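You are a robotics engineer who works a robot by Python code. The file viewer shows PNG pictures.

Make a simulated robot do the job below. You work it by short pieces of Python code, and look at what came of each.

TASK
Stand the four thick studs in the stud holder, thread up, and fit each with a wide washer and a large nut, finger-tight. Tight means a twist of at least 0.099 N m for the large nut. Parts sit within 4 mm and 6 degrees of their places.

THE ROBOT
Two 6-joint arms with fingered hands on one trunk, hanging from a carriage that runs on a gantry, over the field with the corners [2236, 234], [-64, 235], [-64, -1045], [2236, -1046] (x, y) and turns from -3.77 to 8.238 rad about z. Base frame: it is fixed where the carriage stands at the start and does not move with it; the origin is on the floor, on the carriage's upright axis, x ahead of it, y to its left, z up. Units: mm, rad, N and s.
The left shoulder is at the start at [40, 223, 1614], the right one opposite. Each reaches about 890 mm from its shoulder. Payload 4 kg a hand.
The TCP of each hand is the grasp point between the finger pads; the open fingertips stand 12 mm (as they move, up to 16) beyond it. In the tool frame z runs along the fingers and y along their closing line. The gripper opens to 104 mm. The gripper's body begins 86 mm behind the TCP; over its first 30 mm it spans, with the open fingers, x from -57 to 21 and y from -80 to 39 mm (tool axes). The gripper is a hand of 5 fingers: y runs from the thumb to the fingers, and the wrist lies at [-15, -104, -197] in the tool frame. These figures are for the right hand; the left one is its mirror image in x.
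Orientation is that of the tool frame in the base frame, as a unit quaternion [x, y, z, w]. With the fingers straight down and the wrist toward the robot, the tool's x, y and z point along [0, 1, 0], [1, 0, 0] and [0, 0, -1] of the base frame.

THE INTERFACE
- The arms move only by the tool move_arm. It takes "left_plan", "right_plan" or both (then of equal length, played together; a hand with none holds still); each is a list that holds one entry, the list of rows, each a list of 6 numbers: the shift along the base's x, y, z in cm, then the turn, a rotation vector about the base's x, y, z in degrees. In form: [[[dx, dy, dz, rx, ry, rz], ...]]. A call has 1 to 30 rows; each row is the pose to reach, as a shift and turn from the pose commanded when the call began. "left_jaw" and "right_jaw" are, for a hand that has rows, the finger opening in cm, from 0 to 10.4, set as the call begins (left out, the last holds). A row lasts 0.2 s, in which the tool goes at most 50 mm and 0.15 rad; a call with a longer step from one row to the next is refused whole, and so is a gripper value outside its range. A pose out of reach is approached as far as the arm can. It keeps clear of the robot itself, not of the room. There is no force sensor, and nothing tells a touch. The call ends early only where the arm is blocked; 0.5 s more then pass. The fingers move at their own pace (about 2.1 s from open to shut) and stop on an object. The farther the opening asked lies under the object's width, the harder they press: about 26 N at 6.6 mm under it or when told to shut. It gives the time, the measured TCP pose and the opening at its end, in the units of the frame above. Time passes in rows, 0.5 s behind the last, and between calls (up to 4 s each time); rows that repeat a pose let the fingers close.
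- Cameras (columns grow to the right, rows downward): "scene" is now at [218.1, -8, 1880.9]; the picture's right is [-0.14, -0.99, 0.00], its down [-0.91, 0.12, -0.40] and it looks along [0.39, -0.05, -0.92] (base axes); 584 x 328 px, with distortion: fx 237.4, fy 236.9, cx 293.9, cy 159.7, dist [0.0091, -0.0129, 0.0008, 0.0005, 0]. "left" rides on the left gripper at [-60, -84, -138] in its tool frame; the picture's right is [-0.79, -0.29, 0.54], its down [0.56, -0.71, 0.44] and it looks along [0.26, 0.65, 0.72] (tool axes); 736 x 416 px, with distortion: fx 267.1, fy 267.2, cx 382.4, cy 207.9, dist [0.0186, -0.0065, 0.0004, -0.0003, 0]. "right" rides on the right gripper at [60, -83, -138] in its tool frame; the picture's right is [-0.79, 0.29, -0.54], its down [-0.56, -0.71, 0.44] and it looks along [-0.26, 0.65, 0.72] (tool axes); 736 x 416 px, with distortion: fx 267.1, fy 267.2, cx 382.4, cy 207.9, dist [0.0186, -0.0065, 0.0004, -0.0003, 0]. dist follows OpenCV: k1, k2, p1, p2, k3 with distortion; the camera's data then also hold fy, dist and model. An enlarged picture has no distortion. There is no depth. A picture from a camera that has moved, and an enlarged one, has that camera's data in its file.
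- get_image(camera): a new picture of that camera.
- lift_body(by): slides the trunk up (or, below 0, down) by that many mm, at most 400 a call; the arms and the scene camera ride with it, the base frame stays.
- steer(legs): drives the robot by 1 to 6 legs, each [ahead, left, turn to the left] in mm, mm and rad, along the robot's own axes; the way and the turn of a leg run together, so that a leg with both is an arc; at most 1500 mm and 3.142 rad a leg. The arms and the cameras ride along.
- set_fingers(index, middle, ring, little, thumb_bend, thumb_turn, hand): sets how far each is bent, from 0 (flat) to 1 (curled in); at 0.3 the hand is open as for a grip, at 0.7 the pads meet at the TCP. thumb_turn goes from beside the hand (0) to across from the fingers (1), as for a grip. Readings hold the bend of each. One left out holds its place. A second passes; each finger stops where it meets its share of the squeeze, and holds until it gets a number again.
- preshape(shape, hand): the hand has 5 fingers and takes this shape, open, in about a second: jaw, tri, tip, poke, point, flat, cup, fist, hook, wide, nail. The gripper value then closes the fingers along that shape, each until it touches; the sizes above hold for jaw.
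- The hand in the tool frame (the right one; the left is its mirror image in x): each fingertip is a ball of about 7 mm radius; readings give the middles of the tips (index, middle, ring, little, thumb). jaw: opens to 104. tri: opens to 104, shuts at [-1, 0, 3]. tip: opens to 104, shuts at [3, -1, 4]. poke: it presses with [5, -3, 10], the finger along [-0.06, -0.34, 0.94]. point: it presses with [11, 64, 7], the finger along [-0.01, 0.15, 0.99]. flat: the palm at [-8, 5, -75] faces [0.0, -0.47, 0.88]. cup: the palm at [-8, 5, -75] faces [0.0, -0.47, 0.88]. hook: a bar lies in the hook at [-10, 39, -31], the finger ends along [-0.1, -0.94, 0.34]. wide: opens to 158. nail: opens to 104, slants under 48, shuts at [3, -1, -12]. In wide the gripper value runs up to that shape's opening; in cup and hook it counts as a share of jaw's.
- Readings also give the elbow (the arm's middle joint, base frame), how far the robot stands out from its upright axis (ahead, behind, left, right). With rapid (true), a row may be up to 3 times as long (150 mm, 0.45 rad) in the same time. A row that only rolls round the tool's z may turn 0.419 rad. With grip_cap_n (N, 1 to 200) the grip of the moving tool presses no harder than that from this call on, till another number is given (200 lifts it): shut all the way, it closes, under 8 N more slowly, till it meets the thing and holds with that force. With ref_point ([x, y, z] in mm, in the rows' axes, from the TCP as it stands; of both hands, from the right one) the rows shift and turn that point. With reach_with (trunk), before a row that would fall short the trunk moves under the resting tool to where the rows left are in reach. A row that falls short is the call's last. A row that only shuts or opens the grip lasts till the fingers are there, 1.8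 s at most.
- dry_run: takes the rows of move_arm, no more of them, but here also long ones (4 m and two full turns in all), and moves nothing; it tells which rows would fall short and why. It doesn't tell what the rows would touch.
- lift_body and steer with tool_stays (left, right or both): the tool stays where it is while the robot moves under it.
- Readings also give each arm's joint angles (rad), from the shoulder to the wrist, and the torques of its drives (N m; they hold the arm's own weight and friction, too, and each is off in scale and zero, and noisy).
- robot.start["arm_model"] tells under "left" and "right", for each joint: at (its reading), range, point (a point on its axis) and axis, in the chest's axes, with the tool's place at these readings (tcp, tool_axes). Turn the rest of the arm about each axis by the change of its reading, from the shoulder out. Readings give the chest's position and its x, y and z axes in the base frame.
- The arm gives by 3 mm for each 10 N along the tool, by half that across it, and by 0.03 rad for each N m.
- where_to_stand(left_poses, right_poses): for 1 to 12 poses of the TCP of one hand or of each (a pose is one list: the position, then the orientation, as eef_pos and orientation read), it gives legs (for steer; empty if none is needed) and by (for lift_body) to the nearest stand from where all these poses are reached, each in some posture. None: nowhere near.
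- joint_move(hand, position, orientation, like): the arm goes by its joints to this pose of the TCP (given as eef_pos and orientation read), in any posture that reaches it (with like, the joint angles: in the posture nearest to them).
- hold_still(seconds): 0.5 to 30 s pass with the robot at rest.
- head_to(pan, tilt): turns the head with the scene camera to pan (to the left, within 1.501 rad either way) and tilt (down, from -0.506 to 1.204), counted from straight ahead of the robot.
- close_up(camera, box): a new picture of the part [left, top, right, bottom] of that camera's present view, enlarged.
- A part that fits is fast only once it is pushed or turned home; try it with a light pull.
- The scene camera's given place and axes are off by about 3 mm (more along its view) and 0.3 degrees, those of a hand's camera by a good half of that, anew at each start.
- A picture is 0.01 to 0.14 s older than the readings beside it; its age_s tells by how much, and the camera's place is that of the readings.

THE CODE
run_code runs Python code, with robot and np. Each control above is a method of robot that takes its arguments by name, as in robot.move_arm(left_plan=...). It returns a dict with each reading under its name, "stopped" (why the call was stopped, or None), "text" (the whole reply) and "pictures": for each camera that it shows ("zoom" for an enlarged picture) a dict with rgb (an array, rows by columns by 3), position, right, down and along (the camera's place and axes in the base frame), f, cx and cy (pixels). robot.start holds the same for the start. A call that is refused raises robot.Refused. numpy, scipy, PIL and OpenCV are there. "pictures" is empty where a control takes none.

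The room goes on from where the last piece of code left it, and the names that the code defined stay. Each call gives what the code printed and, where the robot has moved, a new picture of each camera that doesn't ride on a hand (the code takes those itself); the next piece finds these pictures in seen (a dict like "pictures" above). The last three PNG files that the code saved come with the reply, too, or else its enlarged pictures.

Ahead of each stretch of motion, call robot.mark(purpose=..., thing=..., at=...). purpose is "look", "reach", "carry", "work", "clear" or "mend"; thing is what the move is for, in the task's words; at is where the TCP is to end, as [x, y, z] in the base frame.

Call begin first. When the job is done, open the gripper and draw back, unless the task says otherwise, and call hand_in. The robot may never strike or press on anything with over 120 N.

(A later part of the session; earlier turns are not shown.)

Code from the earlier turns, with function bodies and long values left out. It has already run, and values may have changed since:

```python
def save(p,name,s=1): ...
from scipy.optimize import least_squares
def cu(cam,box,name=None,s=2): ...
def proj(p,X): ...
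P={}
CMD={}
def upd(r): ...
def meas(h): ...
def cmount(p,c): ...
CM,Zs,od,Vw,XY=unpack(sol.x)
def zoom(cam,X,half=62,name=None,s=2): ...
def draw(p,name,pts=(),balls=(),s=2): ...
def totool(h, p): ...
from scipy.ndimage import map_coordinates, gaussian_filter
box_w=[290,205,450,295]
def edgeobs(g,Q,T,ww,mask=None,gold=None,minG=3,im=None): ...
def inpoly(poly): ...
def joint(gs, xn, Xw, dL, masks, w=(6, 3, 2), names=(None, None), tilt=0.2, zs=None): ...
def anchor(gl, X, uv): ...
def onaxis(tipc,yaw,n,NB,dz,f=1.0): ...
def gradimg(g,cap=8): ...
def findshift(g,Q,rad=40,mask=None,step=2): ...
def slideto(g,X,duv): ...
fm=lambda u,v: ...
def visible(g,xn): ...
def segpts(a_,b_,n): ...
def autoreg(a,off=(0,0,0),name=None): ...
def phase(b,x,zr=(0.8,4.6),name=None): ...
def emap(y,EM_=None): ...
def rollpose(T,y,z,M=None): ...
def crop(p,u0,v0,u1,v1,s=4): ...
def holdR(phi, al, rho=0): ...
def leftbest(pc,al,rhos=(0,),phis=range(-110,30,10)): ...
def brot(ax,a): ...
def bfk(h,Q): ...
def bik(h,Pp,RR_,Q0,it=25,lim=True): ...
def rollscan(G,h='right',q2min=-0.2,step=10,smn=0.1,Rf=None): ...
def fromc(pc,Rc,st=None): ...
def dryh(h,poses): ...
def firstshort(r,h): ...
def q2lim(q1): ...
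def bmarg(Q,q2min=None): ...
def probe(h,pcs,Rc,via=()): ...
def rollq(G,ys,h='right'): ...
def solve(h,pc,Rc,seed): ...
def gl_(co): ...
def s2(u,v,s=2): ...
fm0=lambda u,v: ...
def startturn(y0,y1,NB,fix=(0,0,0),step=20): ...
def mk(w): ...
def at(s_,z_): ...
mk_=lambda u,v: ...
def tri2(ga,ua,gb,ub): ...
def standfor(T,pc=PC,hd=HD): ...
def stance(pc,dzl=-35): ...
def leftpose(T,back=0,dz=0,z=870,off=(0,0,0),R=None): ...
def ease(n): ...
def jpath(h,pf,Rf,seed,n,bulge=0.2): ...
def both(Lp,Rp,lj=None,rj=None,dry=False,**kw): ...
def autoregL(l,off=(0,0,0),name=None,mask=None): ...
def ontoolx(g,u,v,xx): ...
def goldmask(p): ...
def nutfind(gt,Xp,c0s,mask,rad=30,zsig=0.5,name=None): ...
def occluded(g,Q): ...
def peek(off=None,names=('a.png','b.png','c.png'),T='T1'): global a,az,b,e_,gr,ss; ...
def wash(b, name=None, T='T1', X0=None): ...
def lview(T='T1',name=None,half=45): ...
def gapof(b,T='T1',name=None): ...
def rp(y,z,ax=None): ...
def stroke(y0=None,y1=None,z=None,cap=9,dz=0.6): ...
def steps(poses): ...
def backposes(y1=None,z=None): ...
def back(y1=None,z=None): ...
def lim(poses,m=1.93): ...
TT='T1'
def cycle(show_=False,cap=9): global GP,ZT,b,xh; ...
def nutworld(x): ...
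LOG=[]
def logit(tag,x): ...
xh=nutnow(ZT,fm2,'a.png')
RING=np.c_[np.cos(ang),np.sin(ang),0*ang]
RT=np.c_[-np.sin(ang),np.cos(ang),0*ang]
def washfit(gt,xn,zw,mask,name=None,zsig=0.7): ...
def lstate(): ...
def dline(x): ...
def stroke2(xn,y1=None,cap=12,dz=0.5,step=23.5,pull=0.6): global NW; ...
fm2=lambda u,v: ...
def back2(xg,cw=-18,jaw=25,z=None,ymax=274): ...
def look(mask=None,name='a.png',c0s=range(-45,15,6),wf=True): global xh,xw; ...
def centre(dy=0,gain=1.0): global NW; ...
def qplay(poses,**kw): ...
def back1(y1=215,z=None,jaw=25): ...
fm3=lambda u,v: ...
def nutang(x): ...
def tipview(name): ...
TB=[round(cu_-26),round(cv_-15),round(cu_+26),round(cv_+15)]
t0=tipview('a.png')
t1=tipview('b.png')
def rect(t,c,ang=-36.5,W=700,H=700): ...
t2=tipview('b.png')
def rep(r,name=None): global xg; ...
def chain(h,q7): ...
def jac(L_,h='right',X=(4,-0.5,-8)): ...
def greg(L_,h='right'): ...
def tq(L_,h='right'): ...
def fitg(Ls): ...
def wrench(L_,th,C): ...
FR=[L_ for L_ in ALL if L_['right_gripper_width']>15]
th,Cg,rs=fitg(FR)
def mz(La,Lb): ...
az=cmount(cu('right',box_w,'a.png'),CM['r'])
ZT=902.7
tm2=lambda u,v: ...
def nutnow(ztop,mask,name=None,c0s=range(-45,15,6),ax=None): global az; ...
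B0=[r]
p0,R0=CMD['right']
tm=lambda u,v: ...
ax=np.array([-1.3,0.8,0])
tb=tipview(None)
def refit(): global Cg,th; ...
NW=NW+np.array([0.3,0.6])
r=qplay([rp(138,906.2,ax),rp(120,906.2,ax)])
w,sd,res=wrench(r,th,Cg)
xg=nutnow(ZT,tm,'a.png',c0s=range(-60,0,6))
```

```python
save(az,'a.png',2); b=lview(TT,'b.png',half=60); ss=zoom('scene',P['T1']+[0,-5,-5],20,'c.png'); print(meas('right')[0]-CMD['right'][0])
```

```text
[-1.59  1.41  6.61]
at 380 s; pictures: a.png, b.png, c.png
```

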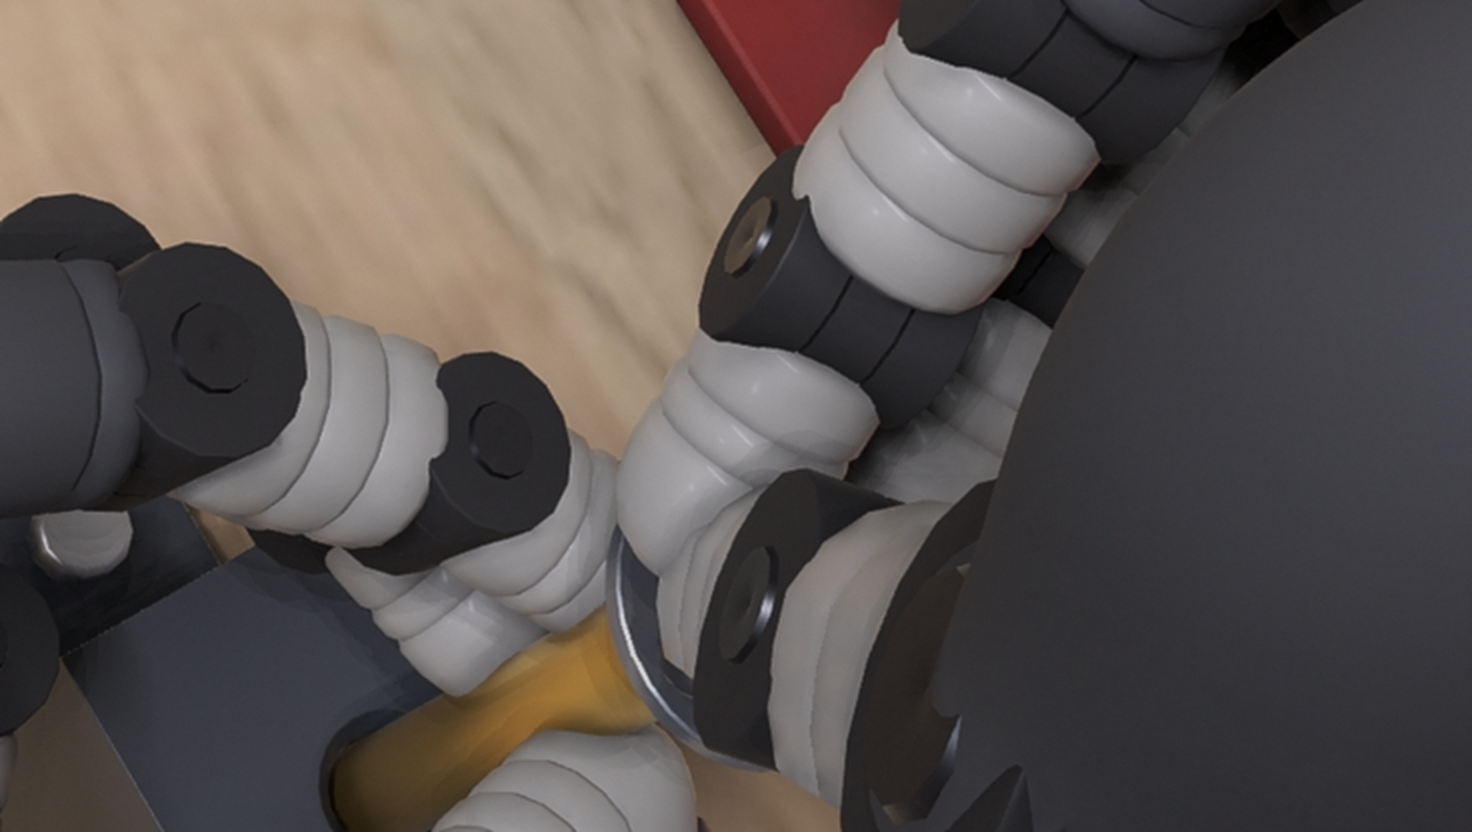

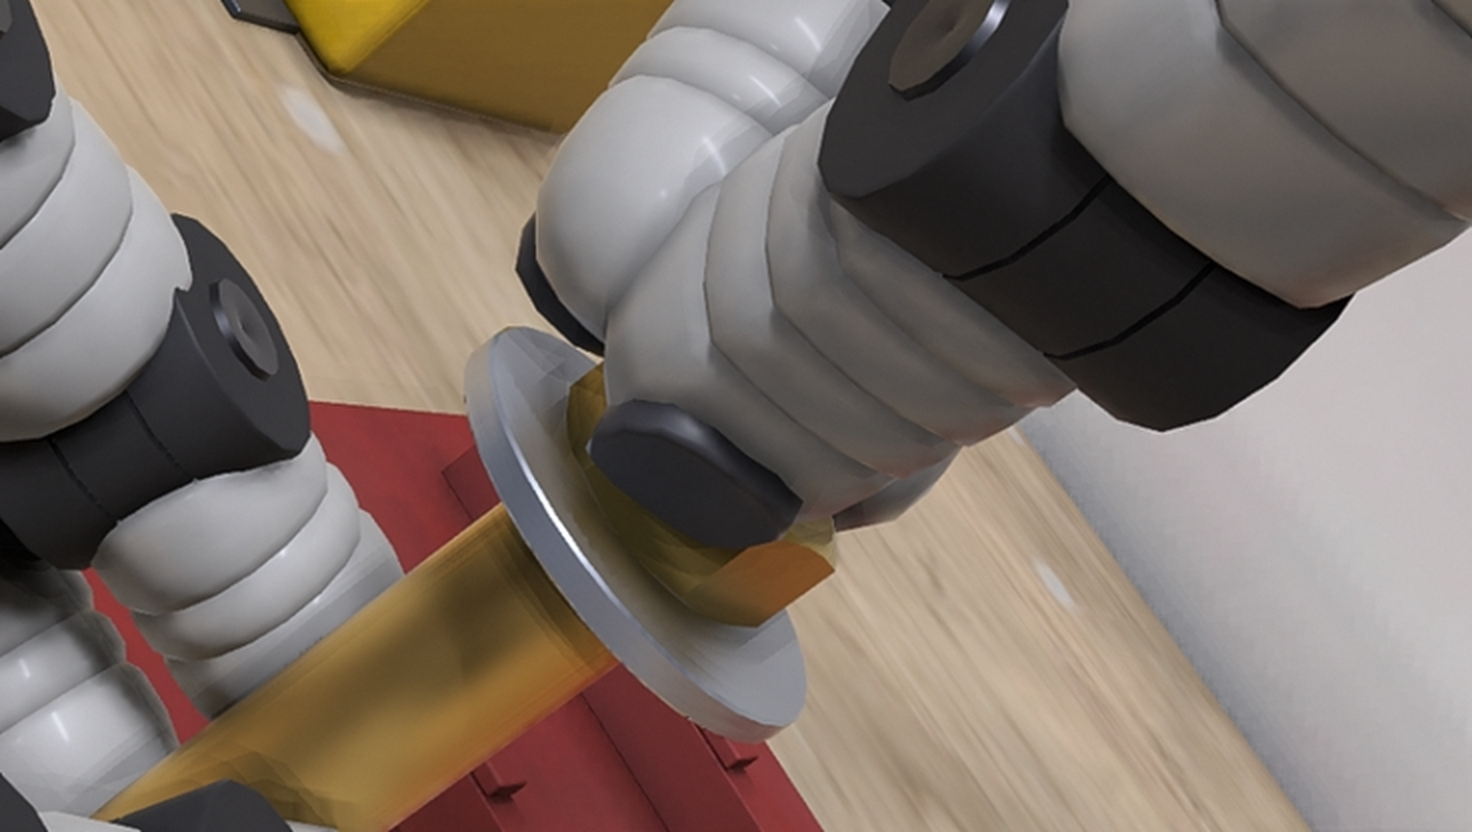

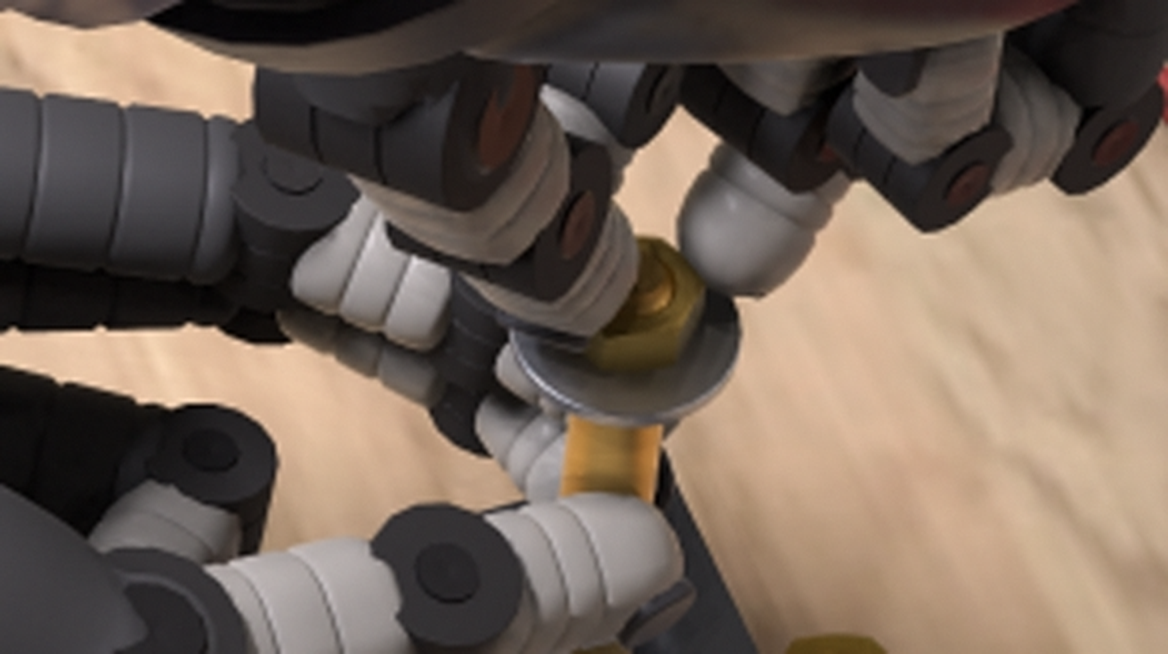

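```python
robot.mark(purpose='mend',thing='large nut, grip it anew',at=[521,51,908])
NW=np.array([520.3,50.8]); p0,R0=CMD['right']
r=qplay([(p0+[0,0,1.5],R0),(p0+[0,0,3.0],R0)]+[rp(y,909) for y in(140,160,180,200)],jaw=26); print(r['t'],r['right_joint torques'],lstate())
look(tm2); print(nutang(xh)); logit('open',xh)
TB0=list(TB); TB=[TB0[0]+9,TB0[1]+9,TB0[2]+9,TB0[3]+9]; t6=tipview('b.png')
```

```text
381.7 [15.03, -0.56, 0.43, 6.58, -0.46, 0.52, 0.1] (array([ 0.7, -1.1, -3. ]), 4.5)
nut [-1.58  3.03  6.55] tilt deg [-0.96  0.83] corner -31.3 n 178 res 0.18
   washer [-1.78  4.14 15.18] prior z 12.8 nut top above washer 7.39 n 91 res 0.38
   d -5.68 NW by nut [518.6  50.2]
51.287285543134715
   open y 200 rd-cmd [0.9 2.7 2.2] dyaw 0.1 raw [518.   48.3 901.1] rawr [518.9  51.1 903.3] q [ 0.77 -0.11  1.49  0.13 -1.64 -0.3 ]
at 382 s; pictures: scene, a.png, b.png
```

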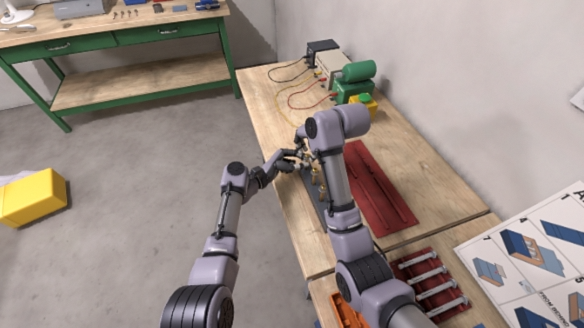

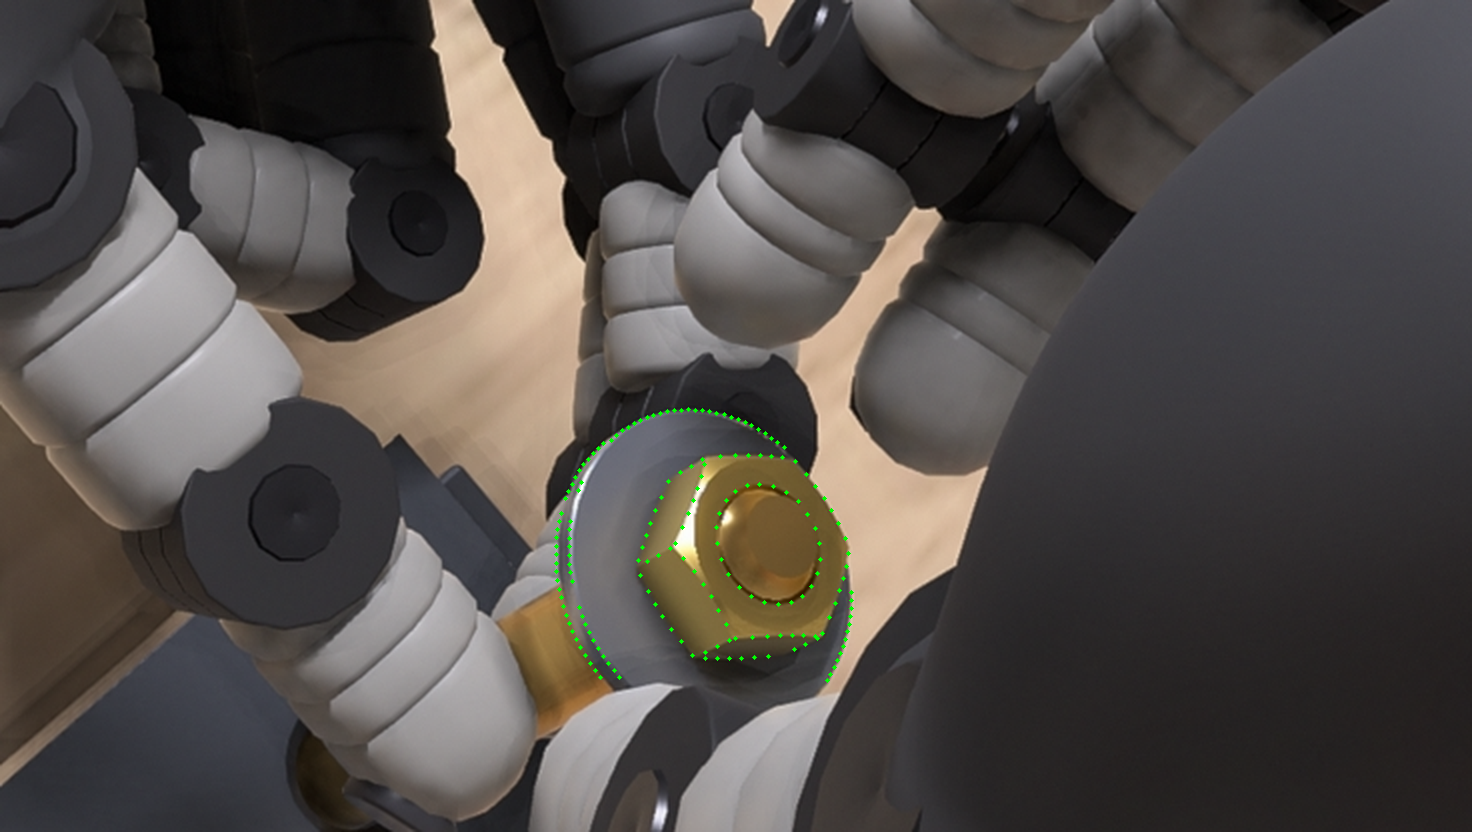

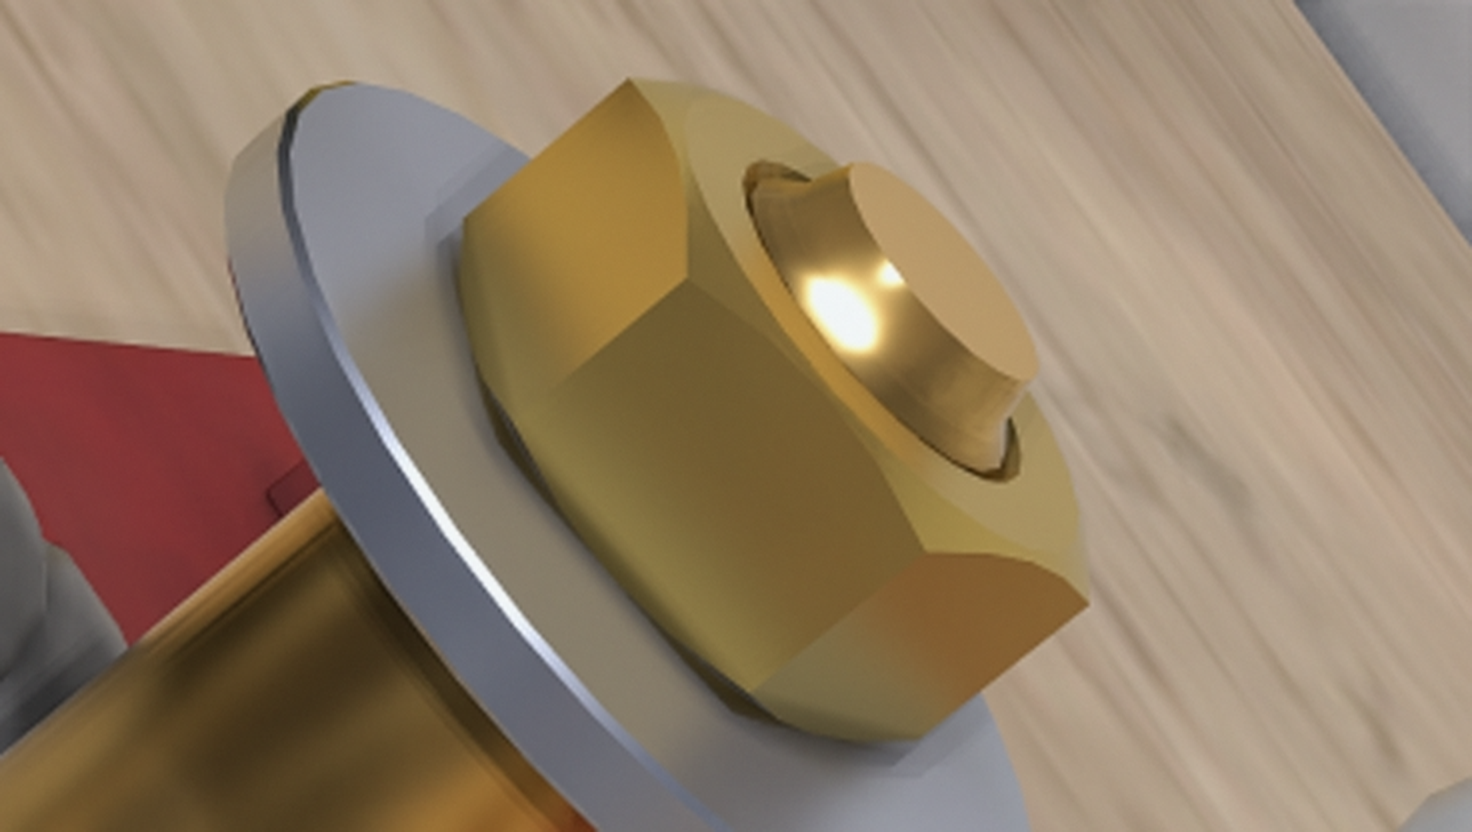

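```python
def ringfit(t,c0,name=None,skip=None):
    # c0: tip centre in the 2x picture. Works in the left tool frame with a true perspective.
    g=totool('left',cmount(t,CM['l'])); im=gaussian_filter(g['rgb'].astype(float),(0.6,0.6,0)); up=CMD['left'][1].T@[0,0,1.]
    def ray(u,v): d=g['along']+g['right']*((u-.5)/2-g['cx'])/g['f']+g['down']*((v-.5)/2-g['cy'])/g['f']; return d/np.linalg.norm(d)
    e=ray(*c0); lat=np.cross(e,up); lat/=np.linalg.norm(lat); fw=np.cross(up,lat)
    def geo(x):
        n=up+x[3]*lat+x[4]*fw; n/=np.linalg.norm(n); a=lat-n*(lat@n); a/=np.linalg.norm(a); b_=np.cross(n,a); C=g['position']+e*x[2]+x[0]*lat+x[1]*np.cross(lat,e)
        Q1=RING[:,:1]*a+RING[:,1:2]*b_; T1=RT[:,:1]*a+RT[:,1:2]*b_; near=RING[:,1]<-0.35
        return np.r_[C+RTIP*Q1,C-x[5]*n+RBORE*Q1[near]],np.r_[T1,T1[near]]
    G_=gradimg(g); best=None
    for D in np.arange(150,200,2.):
        for h in np.arange(1.2,2.2,0.08):
            x=np.array([0,0,D,0,0,h]); uv=proj(g,geo(x)[0]); s_=map_coordinates(G_,[uv[:,1],uv[:,0]],order=1).mean()
            if best is None or s_>best[0]: best=(s_,x)
    x=best[1]
    for ww in(4,2.5,2):
        Q,T=geo(x); ok,O,N=edgeobs(g,Q,T,ww,skip,None,1.0,im=im)
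        s=least_squares(lambda x:np.r_[np.sum((proj(g,geo(x)[0][ok])-O[ok])*N[ok],1),x[3:5]/0.05*0.3],x,loss='cauchy',f_scale=0.3,x_scale=[1,1,10,0.05,0.05,1]); x=s.x
    if name: draw(g,name,pts=geo(x)[0][ok])
    print('h',round(x[5],3),'dist',round(x[2],1),'tilt',np.degrees(x[3:5]).round(1),'n',ok.sum(),'res',np.median(np.abs(s.fun)).round(2)); return x
RTIP=3.1; RBORE=4.5
ringfit(t0,(842,298),'a.png'); ringfit(t1,(849,320)); ringfit(t2,(833,308)); ringfit(tb,(1225,575),'b.png'); ringfit(t6,(945,272),'c.png')
```

```text
h 1.763 dist 159.3 tilt [-1.4 -1.3] n 157 res 0.19
h 1.864 dist 159.3 tilt [-0.7 -1.8] n 158 res 0.19
h 1.848 dist 158.3 tilt [-1.  -1.7] n 159 res 0.2
h 1.85 dist 170.1 tilt [-0.2  0.1] n 160 res 0.17
h 1.87 dist 170.0 tilt [-1.1  0.7] n 160 res 0.19
at 382 s; pictures: a.png, b.png, c.png
```

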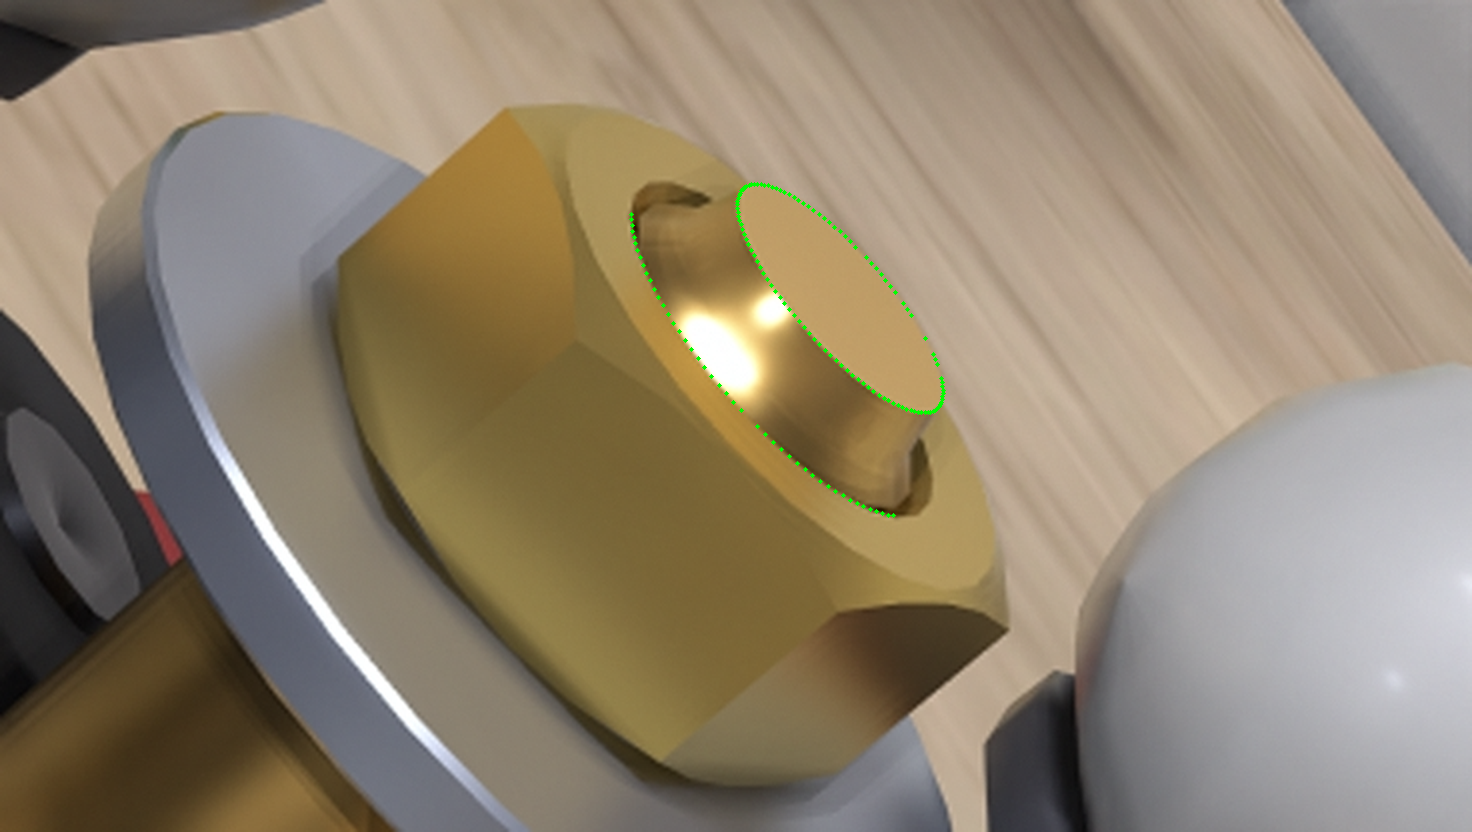

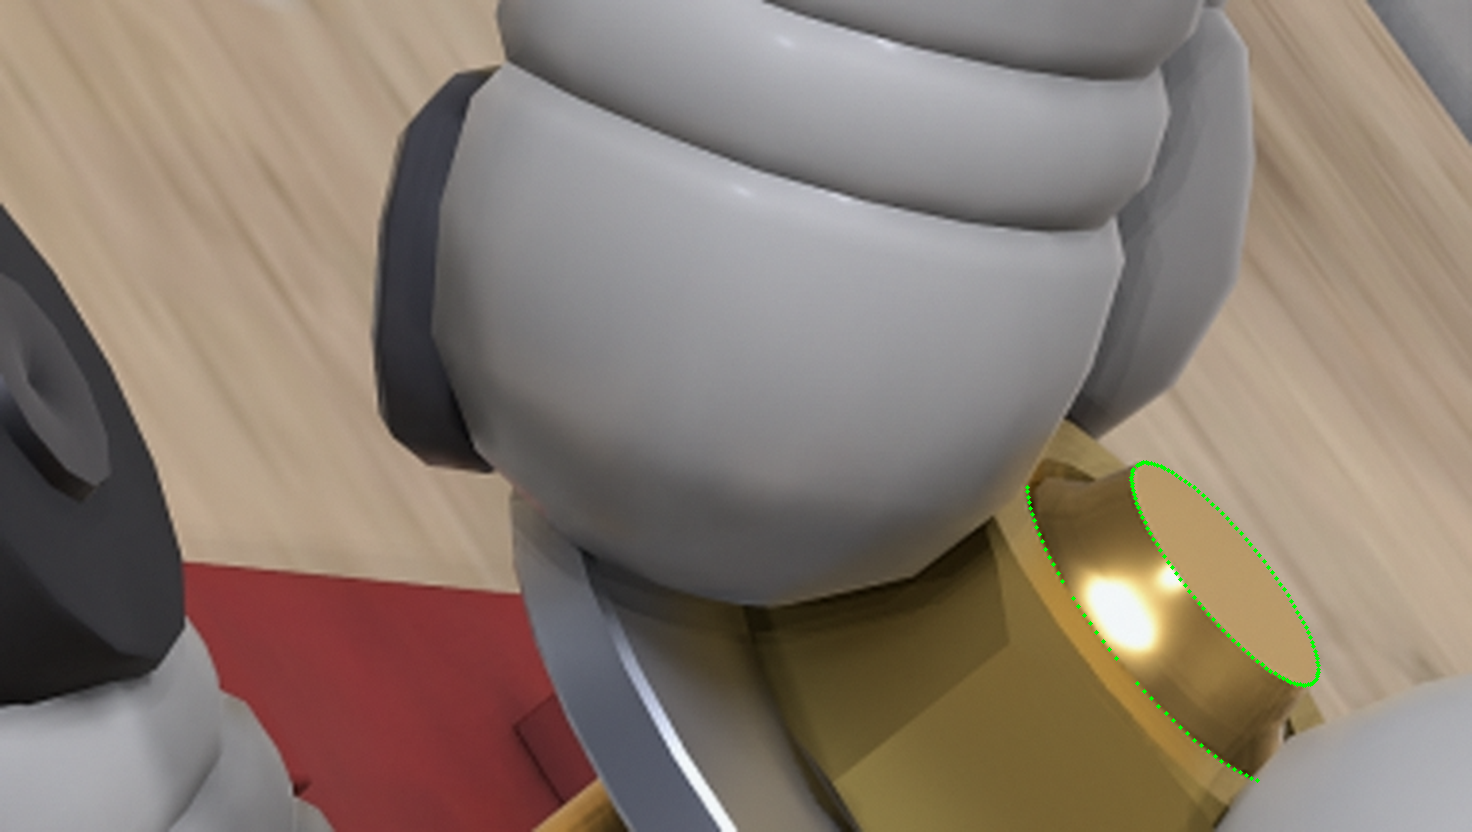

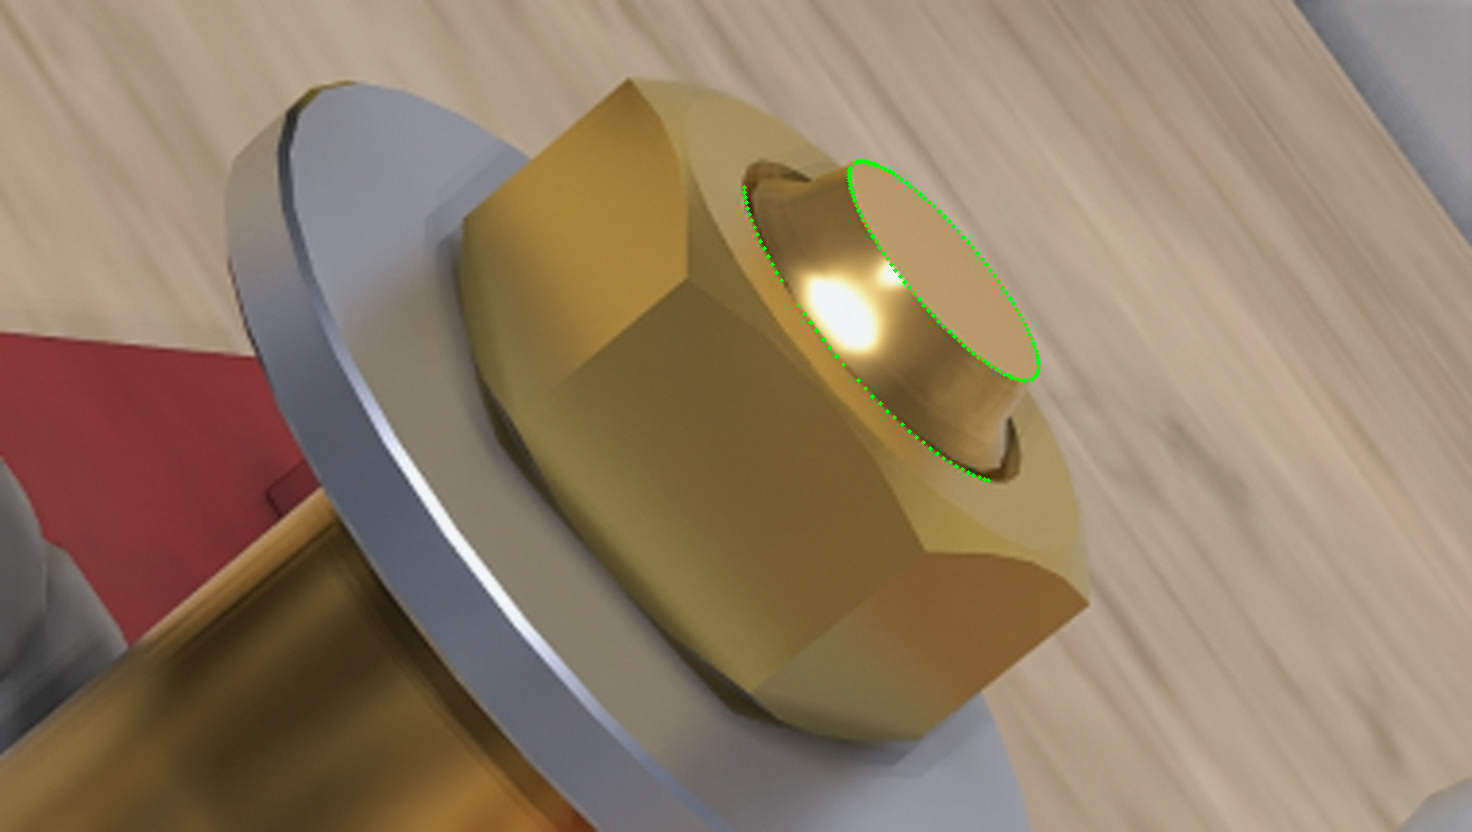

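```python
print(r['right_bend'],r['right_fingertips'],[L_['right_bend'] for L_ in LOG[-4:]])
robot.mark(purpose='reach',thing='large nut',at=[520,50,906])
AXM=np.array([-4.9,0.8,0]); NW=nutworld(np.array([-1.7,3.3,0])); AXP=AXM.copy()
r=upd(robot.set_fingers(index=0.5,hand='right')); print(r['right_bend'],r['right_fingertips'])
r=qplay([rp(196,907.5),rp(193,905.6)]); B0=[r]; print(r['t'],r['right_joint torques'],lstate(),r['right_fingertips'])
tm3=lambda u,v:(v>680 and u>530) or np.hypot((u-950)/95,(v-380)/95)<1.03
look(tm3); print(nutang(xh)); logit('open',xh); b=lview(TT,'b.png',half=55)
```

```text
[0.6, 0.61, 0.95, 0.96, 0.6, 1.0] [[7.0, 20.3, 3.4], [-10.5, 19.9, 2.6], [-26.0, -6.6, -56.7], [-42.2, -10.2, -61.0], [-0.4, -21.2, 3.0]] [[0.69, 0.66, 0.98, 0.99, 0.65, 1.0], [0.7, 0.65, 1.0, 1.0, 0.66, 1.0], [0.73, 0.63, 1.0, 1.0, 0.68, 1.0], [0.6, 0.61, 0.95, 0.96, 0.6, 1.0]]
[0.5, 0.61, 0.95, 0.96, 0.6, 1.0] [[9.4, 33.5, 4.3], [-10.5, 19.9, 2.6], [-26.0, -6.6, -56.7], [-42.2, -10.2, -61.0], [-0.4, -21.2, 3.0]]
383.5 [15.29, -1.62, 0.04, 6.64, -0.67, 0.59, 0.1] (array([ 1. , -0.9, -3.1]), 4.8) [[9.4, 33.5, 4.3], [-10.5, 19.9, 2.6], [-26.0, -6.6, -56.7], [-42.2, -10.2, -61.0], [-0.4, -21.2, 3.0]]
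nut [-4.42  0.67  2.68] tilt deg [0.8  0.45] corner -38.3 n 166 res 0.19
   washer [-4.09  0.46  9.42] prior z 9.4 nut top above washer 7.23 n 55 res 0.15
   d -7.82 NW by nut [518.5  49.7]
51.30901135873356
   open y 193 rd-cmd [-0.5  4.1  1.7] dyaw -0.0 raw [518.   48.  901.6] rawr [517.4  52.  903.3] q [ 0.75 -0.14  1.49  0.03 -1.61 -0.21]
at 383 s; pictures: scene, a.png, b.png
```

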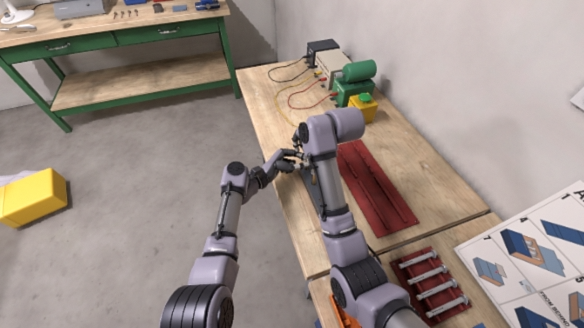

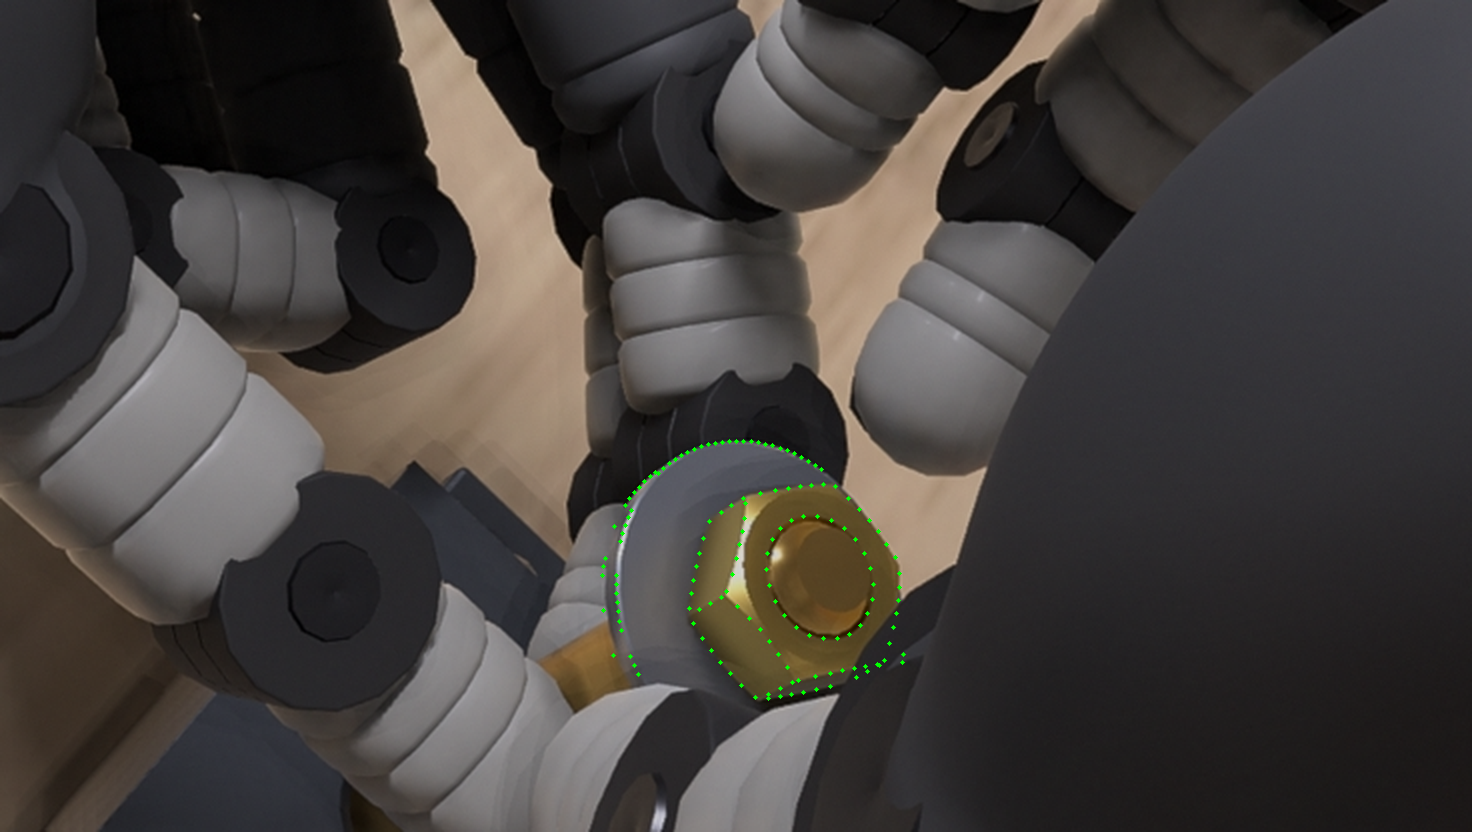

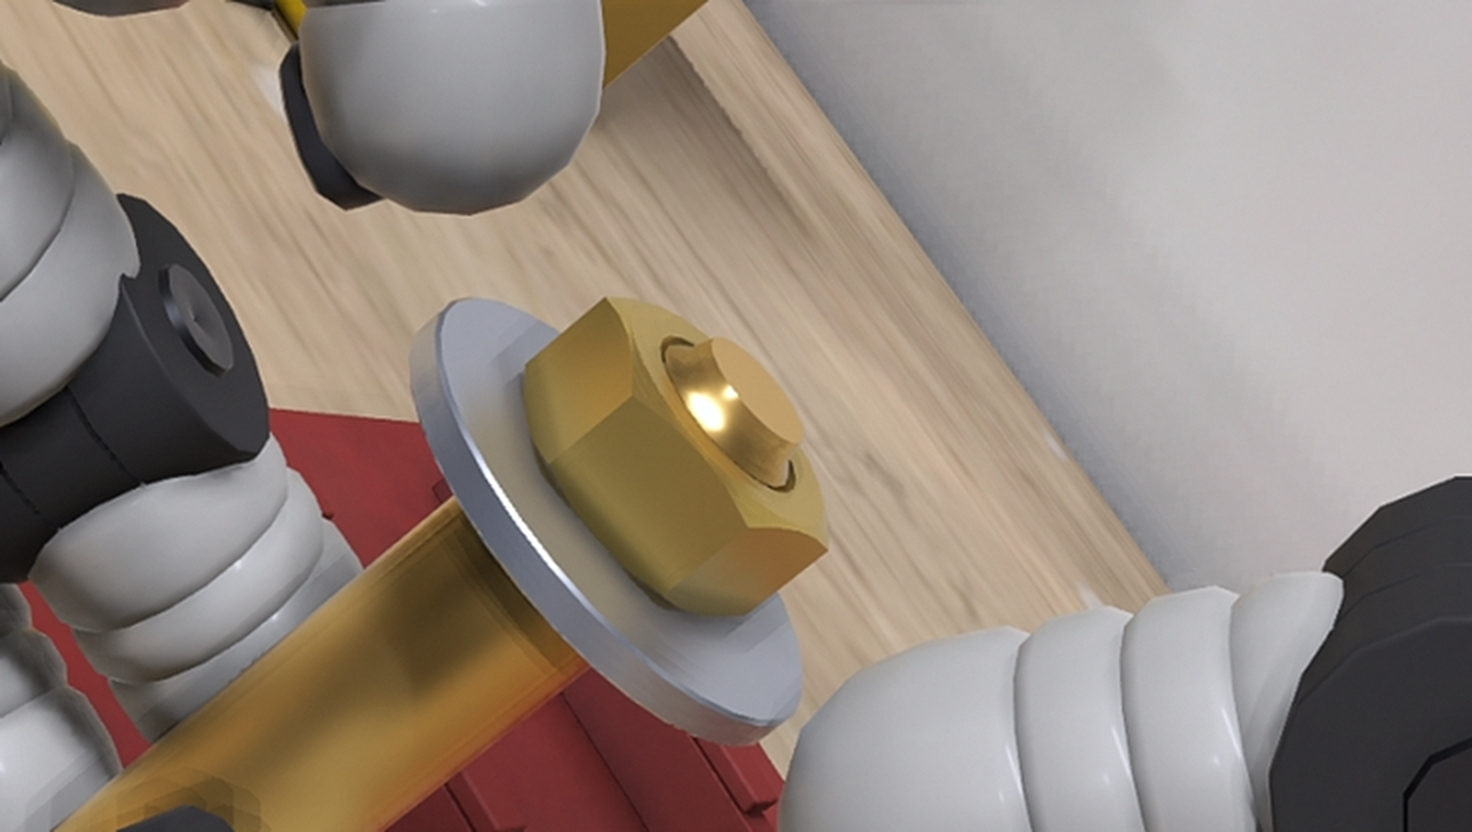

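```python
robot.mark(purpose='work',thing='large nut, finger-tight',at=[520,50,906])
r=upd(robot.set_fingers(middle=0.8,thumb_bend=0.8,hand='right')); print(r['t'],r['right_bend'],r['right_fingertips'],r['right_joint torques'],lstate(),mz([r],B0)); print(r['text'][:400])
az=cmount(cu('right',box_w,'a.png'),CM['r']); t7=tipview('b.png'); b=lview(TT,'c.png',half=55)
```

```text
384.5 [0.5, 0.7, 0.95, 0.96, 0.66, 0.99] [[9.4, 33.5, 4.3], [-10.0, 11.3, -0.5], [-26.0, -6.6, -56.7], [-42.2, -10.2, -61.0], [5.1, -7.8, 1.7]] [15.08, -1.7, 0.28, 6.36, 0.05, 1.51, 0.15] (array([ 0.5, -1.5, -3.1]), 4.9) [ 0.74  6.19  2.03 -0.01  0.03 -0.08]
t: 384.5
left_eef_pos: [521.2, 48.6, 869.6]
left_orientation: [-0.449, 0.614, 0.383, 0.523]
left_gripper_width: 4.9
left_shape: tri
left_bend: [0.68, 0.68, 1.0, 1.0, 0.68, 1.0]
left_fingertips: [[-6.1, 10.1, 4.3], [10.1, 10.6, 4.9], [27.0, -4.8, -66.0], [42.3, -6.7, -70.4], [0.4, -7.9, 2.2]]
left_joint angles: [0.895, -0.33, 0.0, 0.6, 1.243, -0.897, -0.056]
left_joint torques: [18.27, -6.07, -0.02
at 385 s; pictures: scene, a.png, b.png, c.png
```

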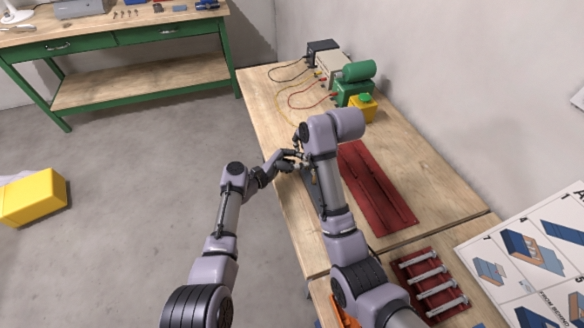

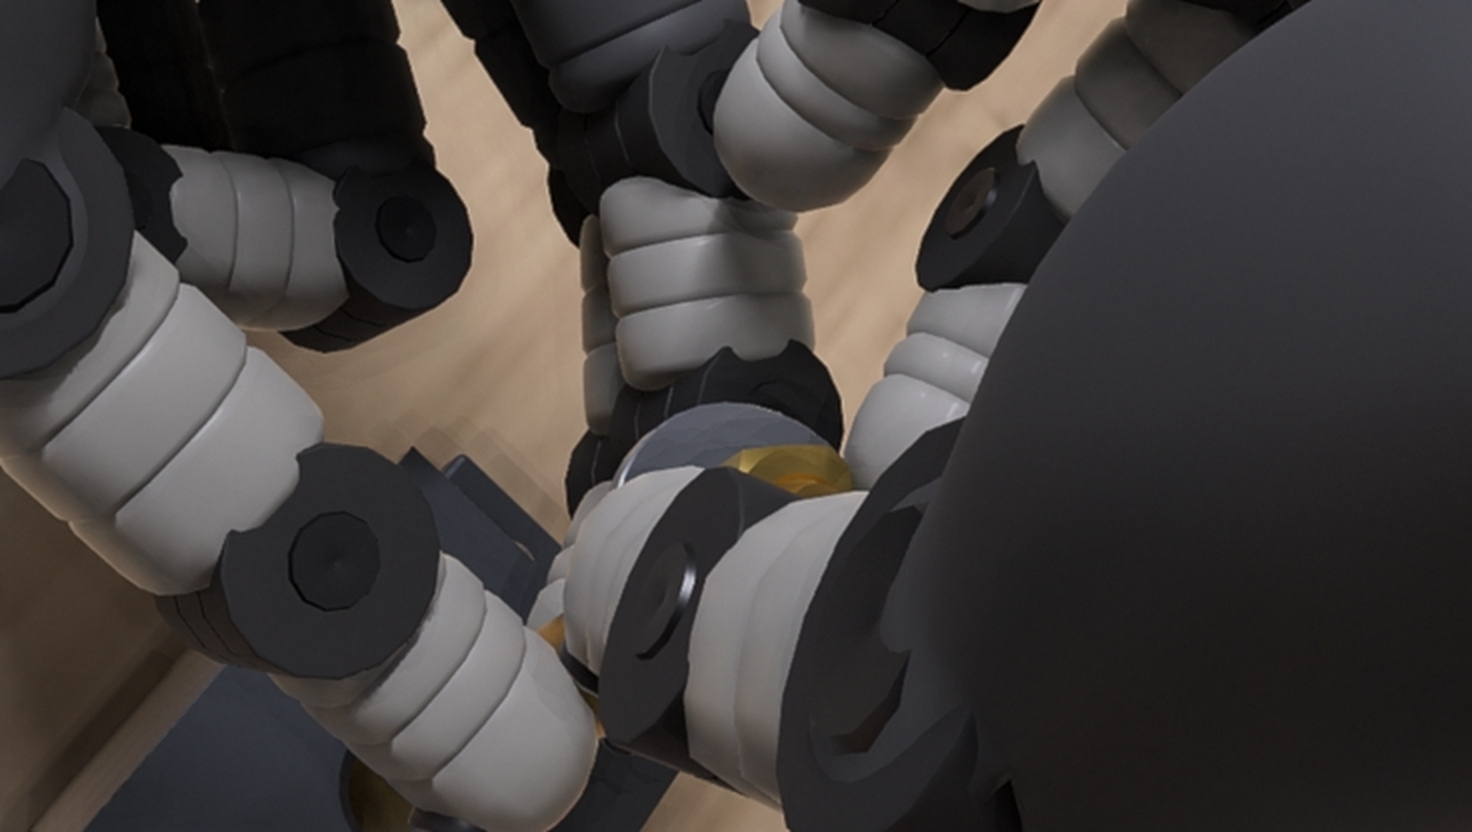

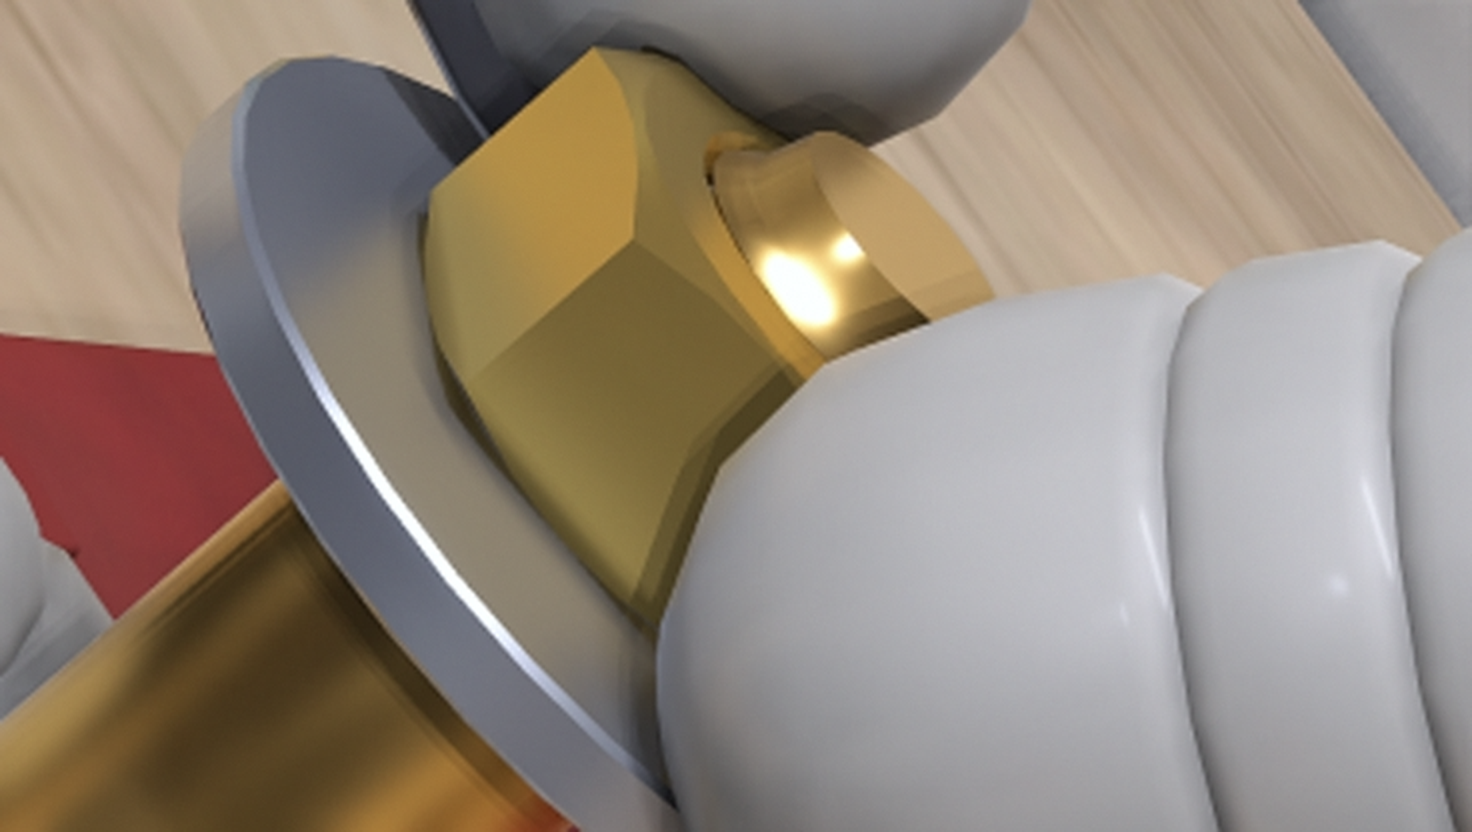

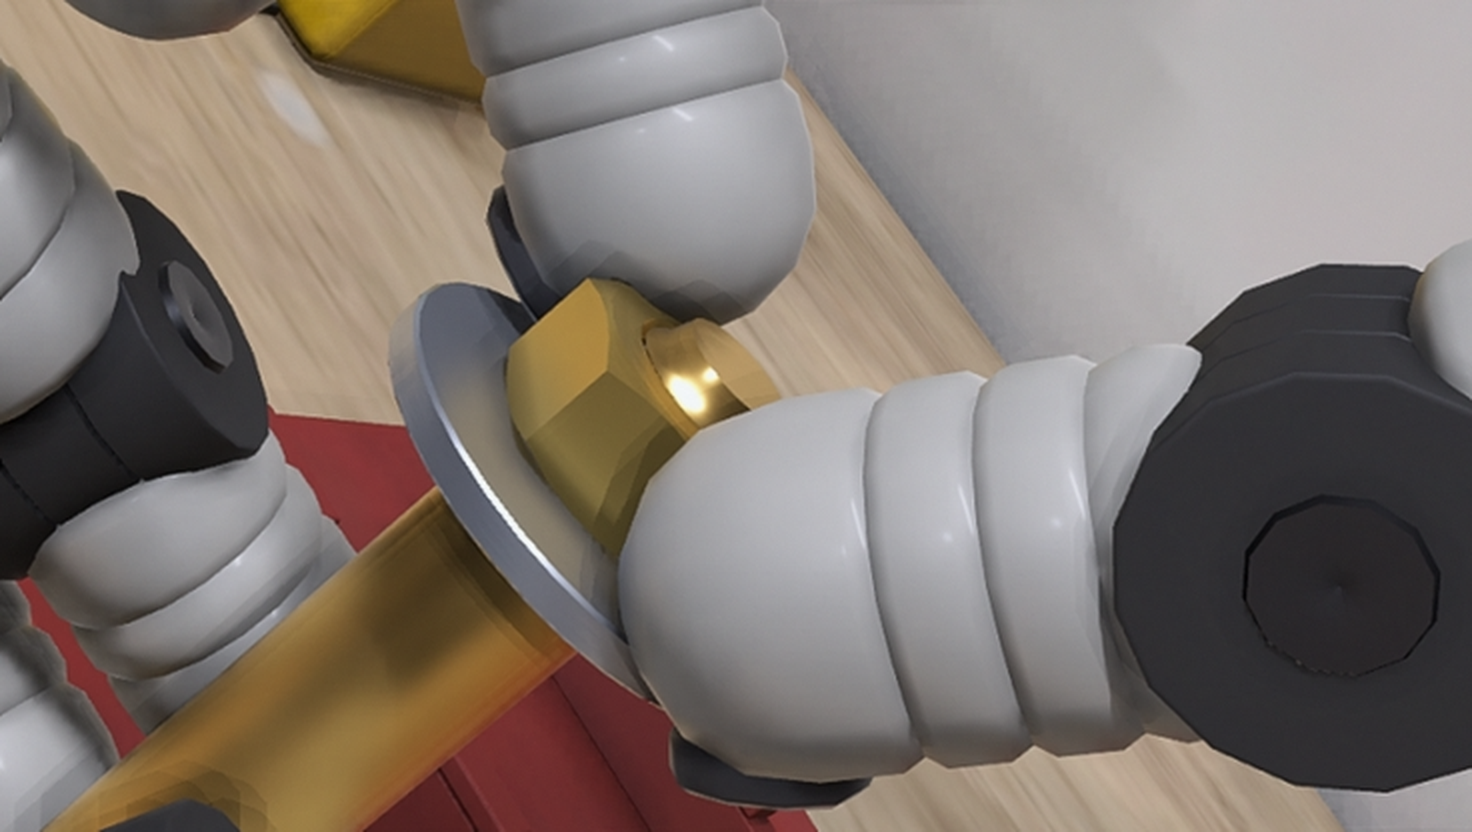

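```python
ax=np.array([-6.5,6.5,0]); NW=nutworld(ax)
r=qplay([rp(185,905.2,ax),rp(177,904.8,ax),rp(169,904.4,ax)]); print(r['t'],r['right_bend'],r['right_fingertips'],r['right_joint torques'],lstate(),r['left_fingertips'])
refit_=[L_ for L_ in LOG if L_['t'] in(376.7,381.7,383.5,367.9,368.7,372.6,375.6)]
FR=[L_ for L_ in FR if L_['t']>1]+refit_; th,Cg,rs=fitg(FR); w,sd,res=wrench(r,th,Cg); print(w.round(3),sd[5].round(3),res.round(2),meas('right')[0]-CMD['right'][0])
az=cmount(cu('right',box_w,'a.png'),CM['r']); t8=tipview('b.png'); b=lview(TT,'c.png',half=55)
```

```text
385.6 [0.5, 0.7, 0.95, 0.96, 0.67, 1.0] [[9.4, 33.5, 4.3], [-10.0, 11.3, -0.5], [-26.0, -6.6, -56.7], [-42.2, -10.2, -61.0], [1.1, -7.1, 1.2]] [13.5, -2.77, 0.17, 4.97, -0.32, 1.56, 0.23] (array([ 0.7, -1.2, -3. ]), 5.1) [[-6.1, 10.1, 4.3], [10.0, 10.6, 3.7], [27.0, -4.8, -66.0], [42.3, -6.7, -70.4], [0.4, -7.9, 2.2]]
[ 2.16  7.13  4.34 -0.01 -0.01  0.06] 0.048 [-1.26 -0.69 -1.35  0.61  0.95  0.16] [1.47 5.19 3.16]
at 386 s; pictures: scene, a.png, b.png, c.png
```

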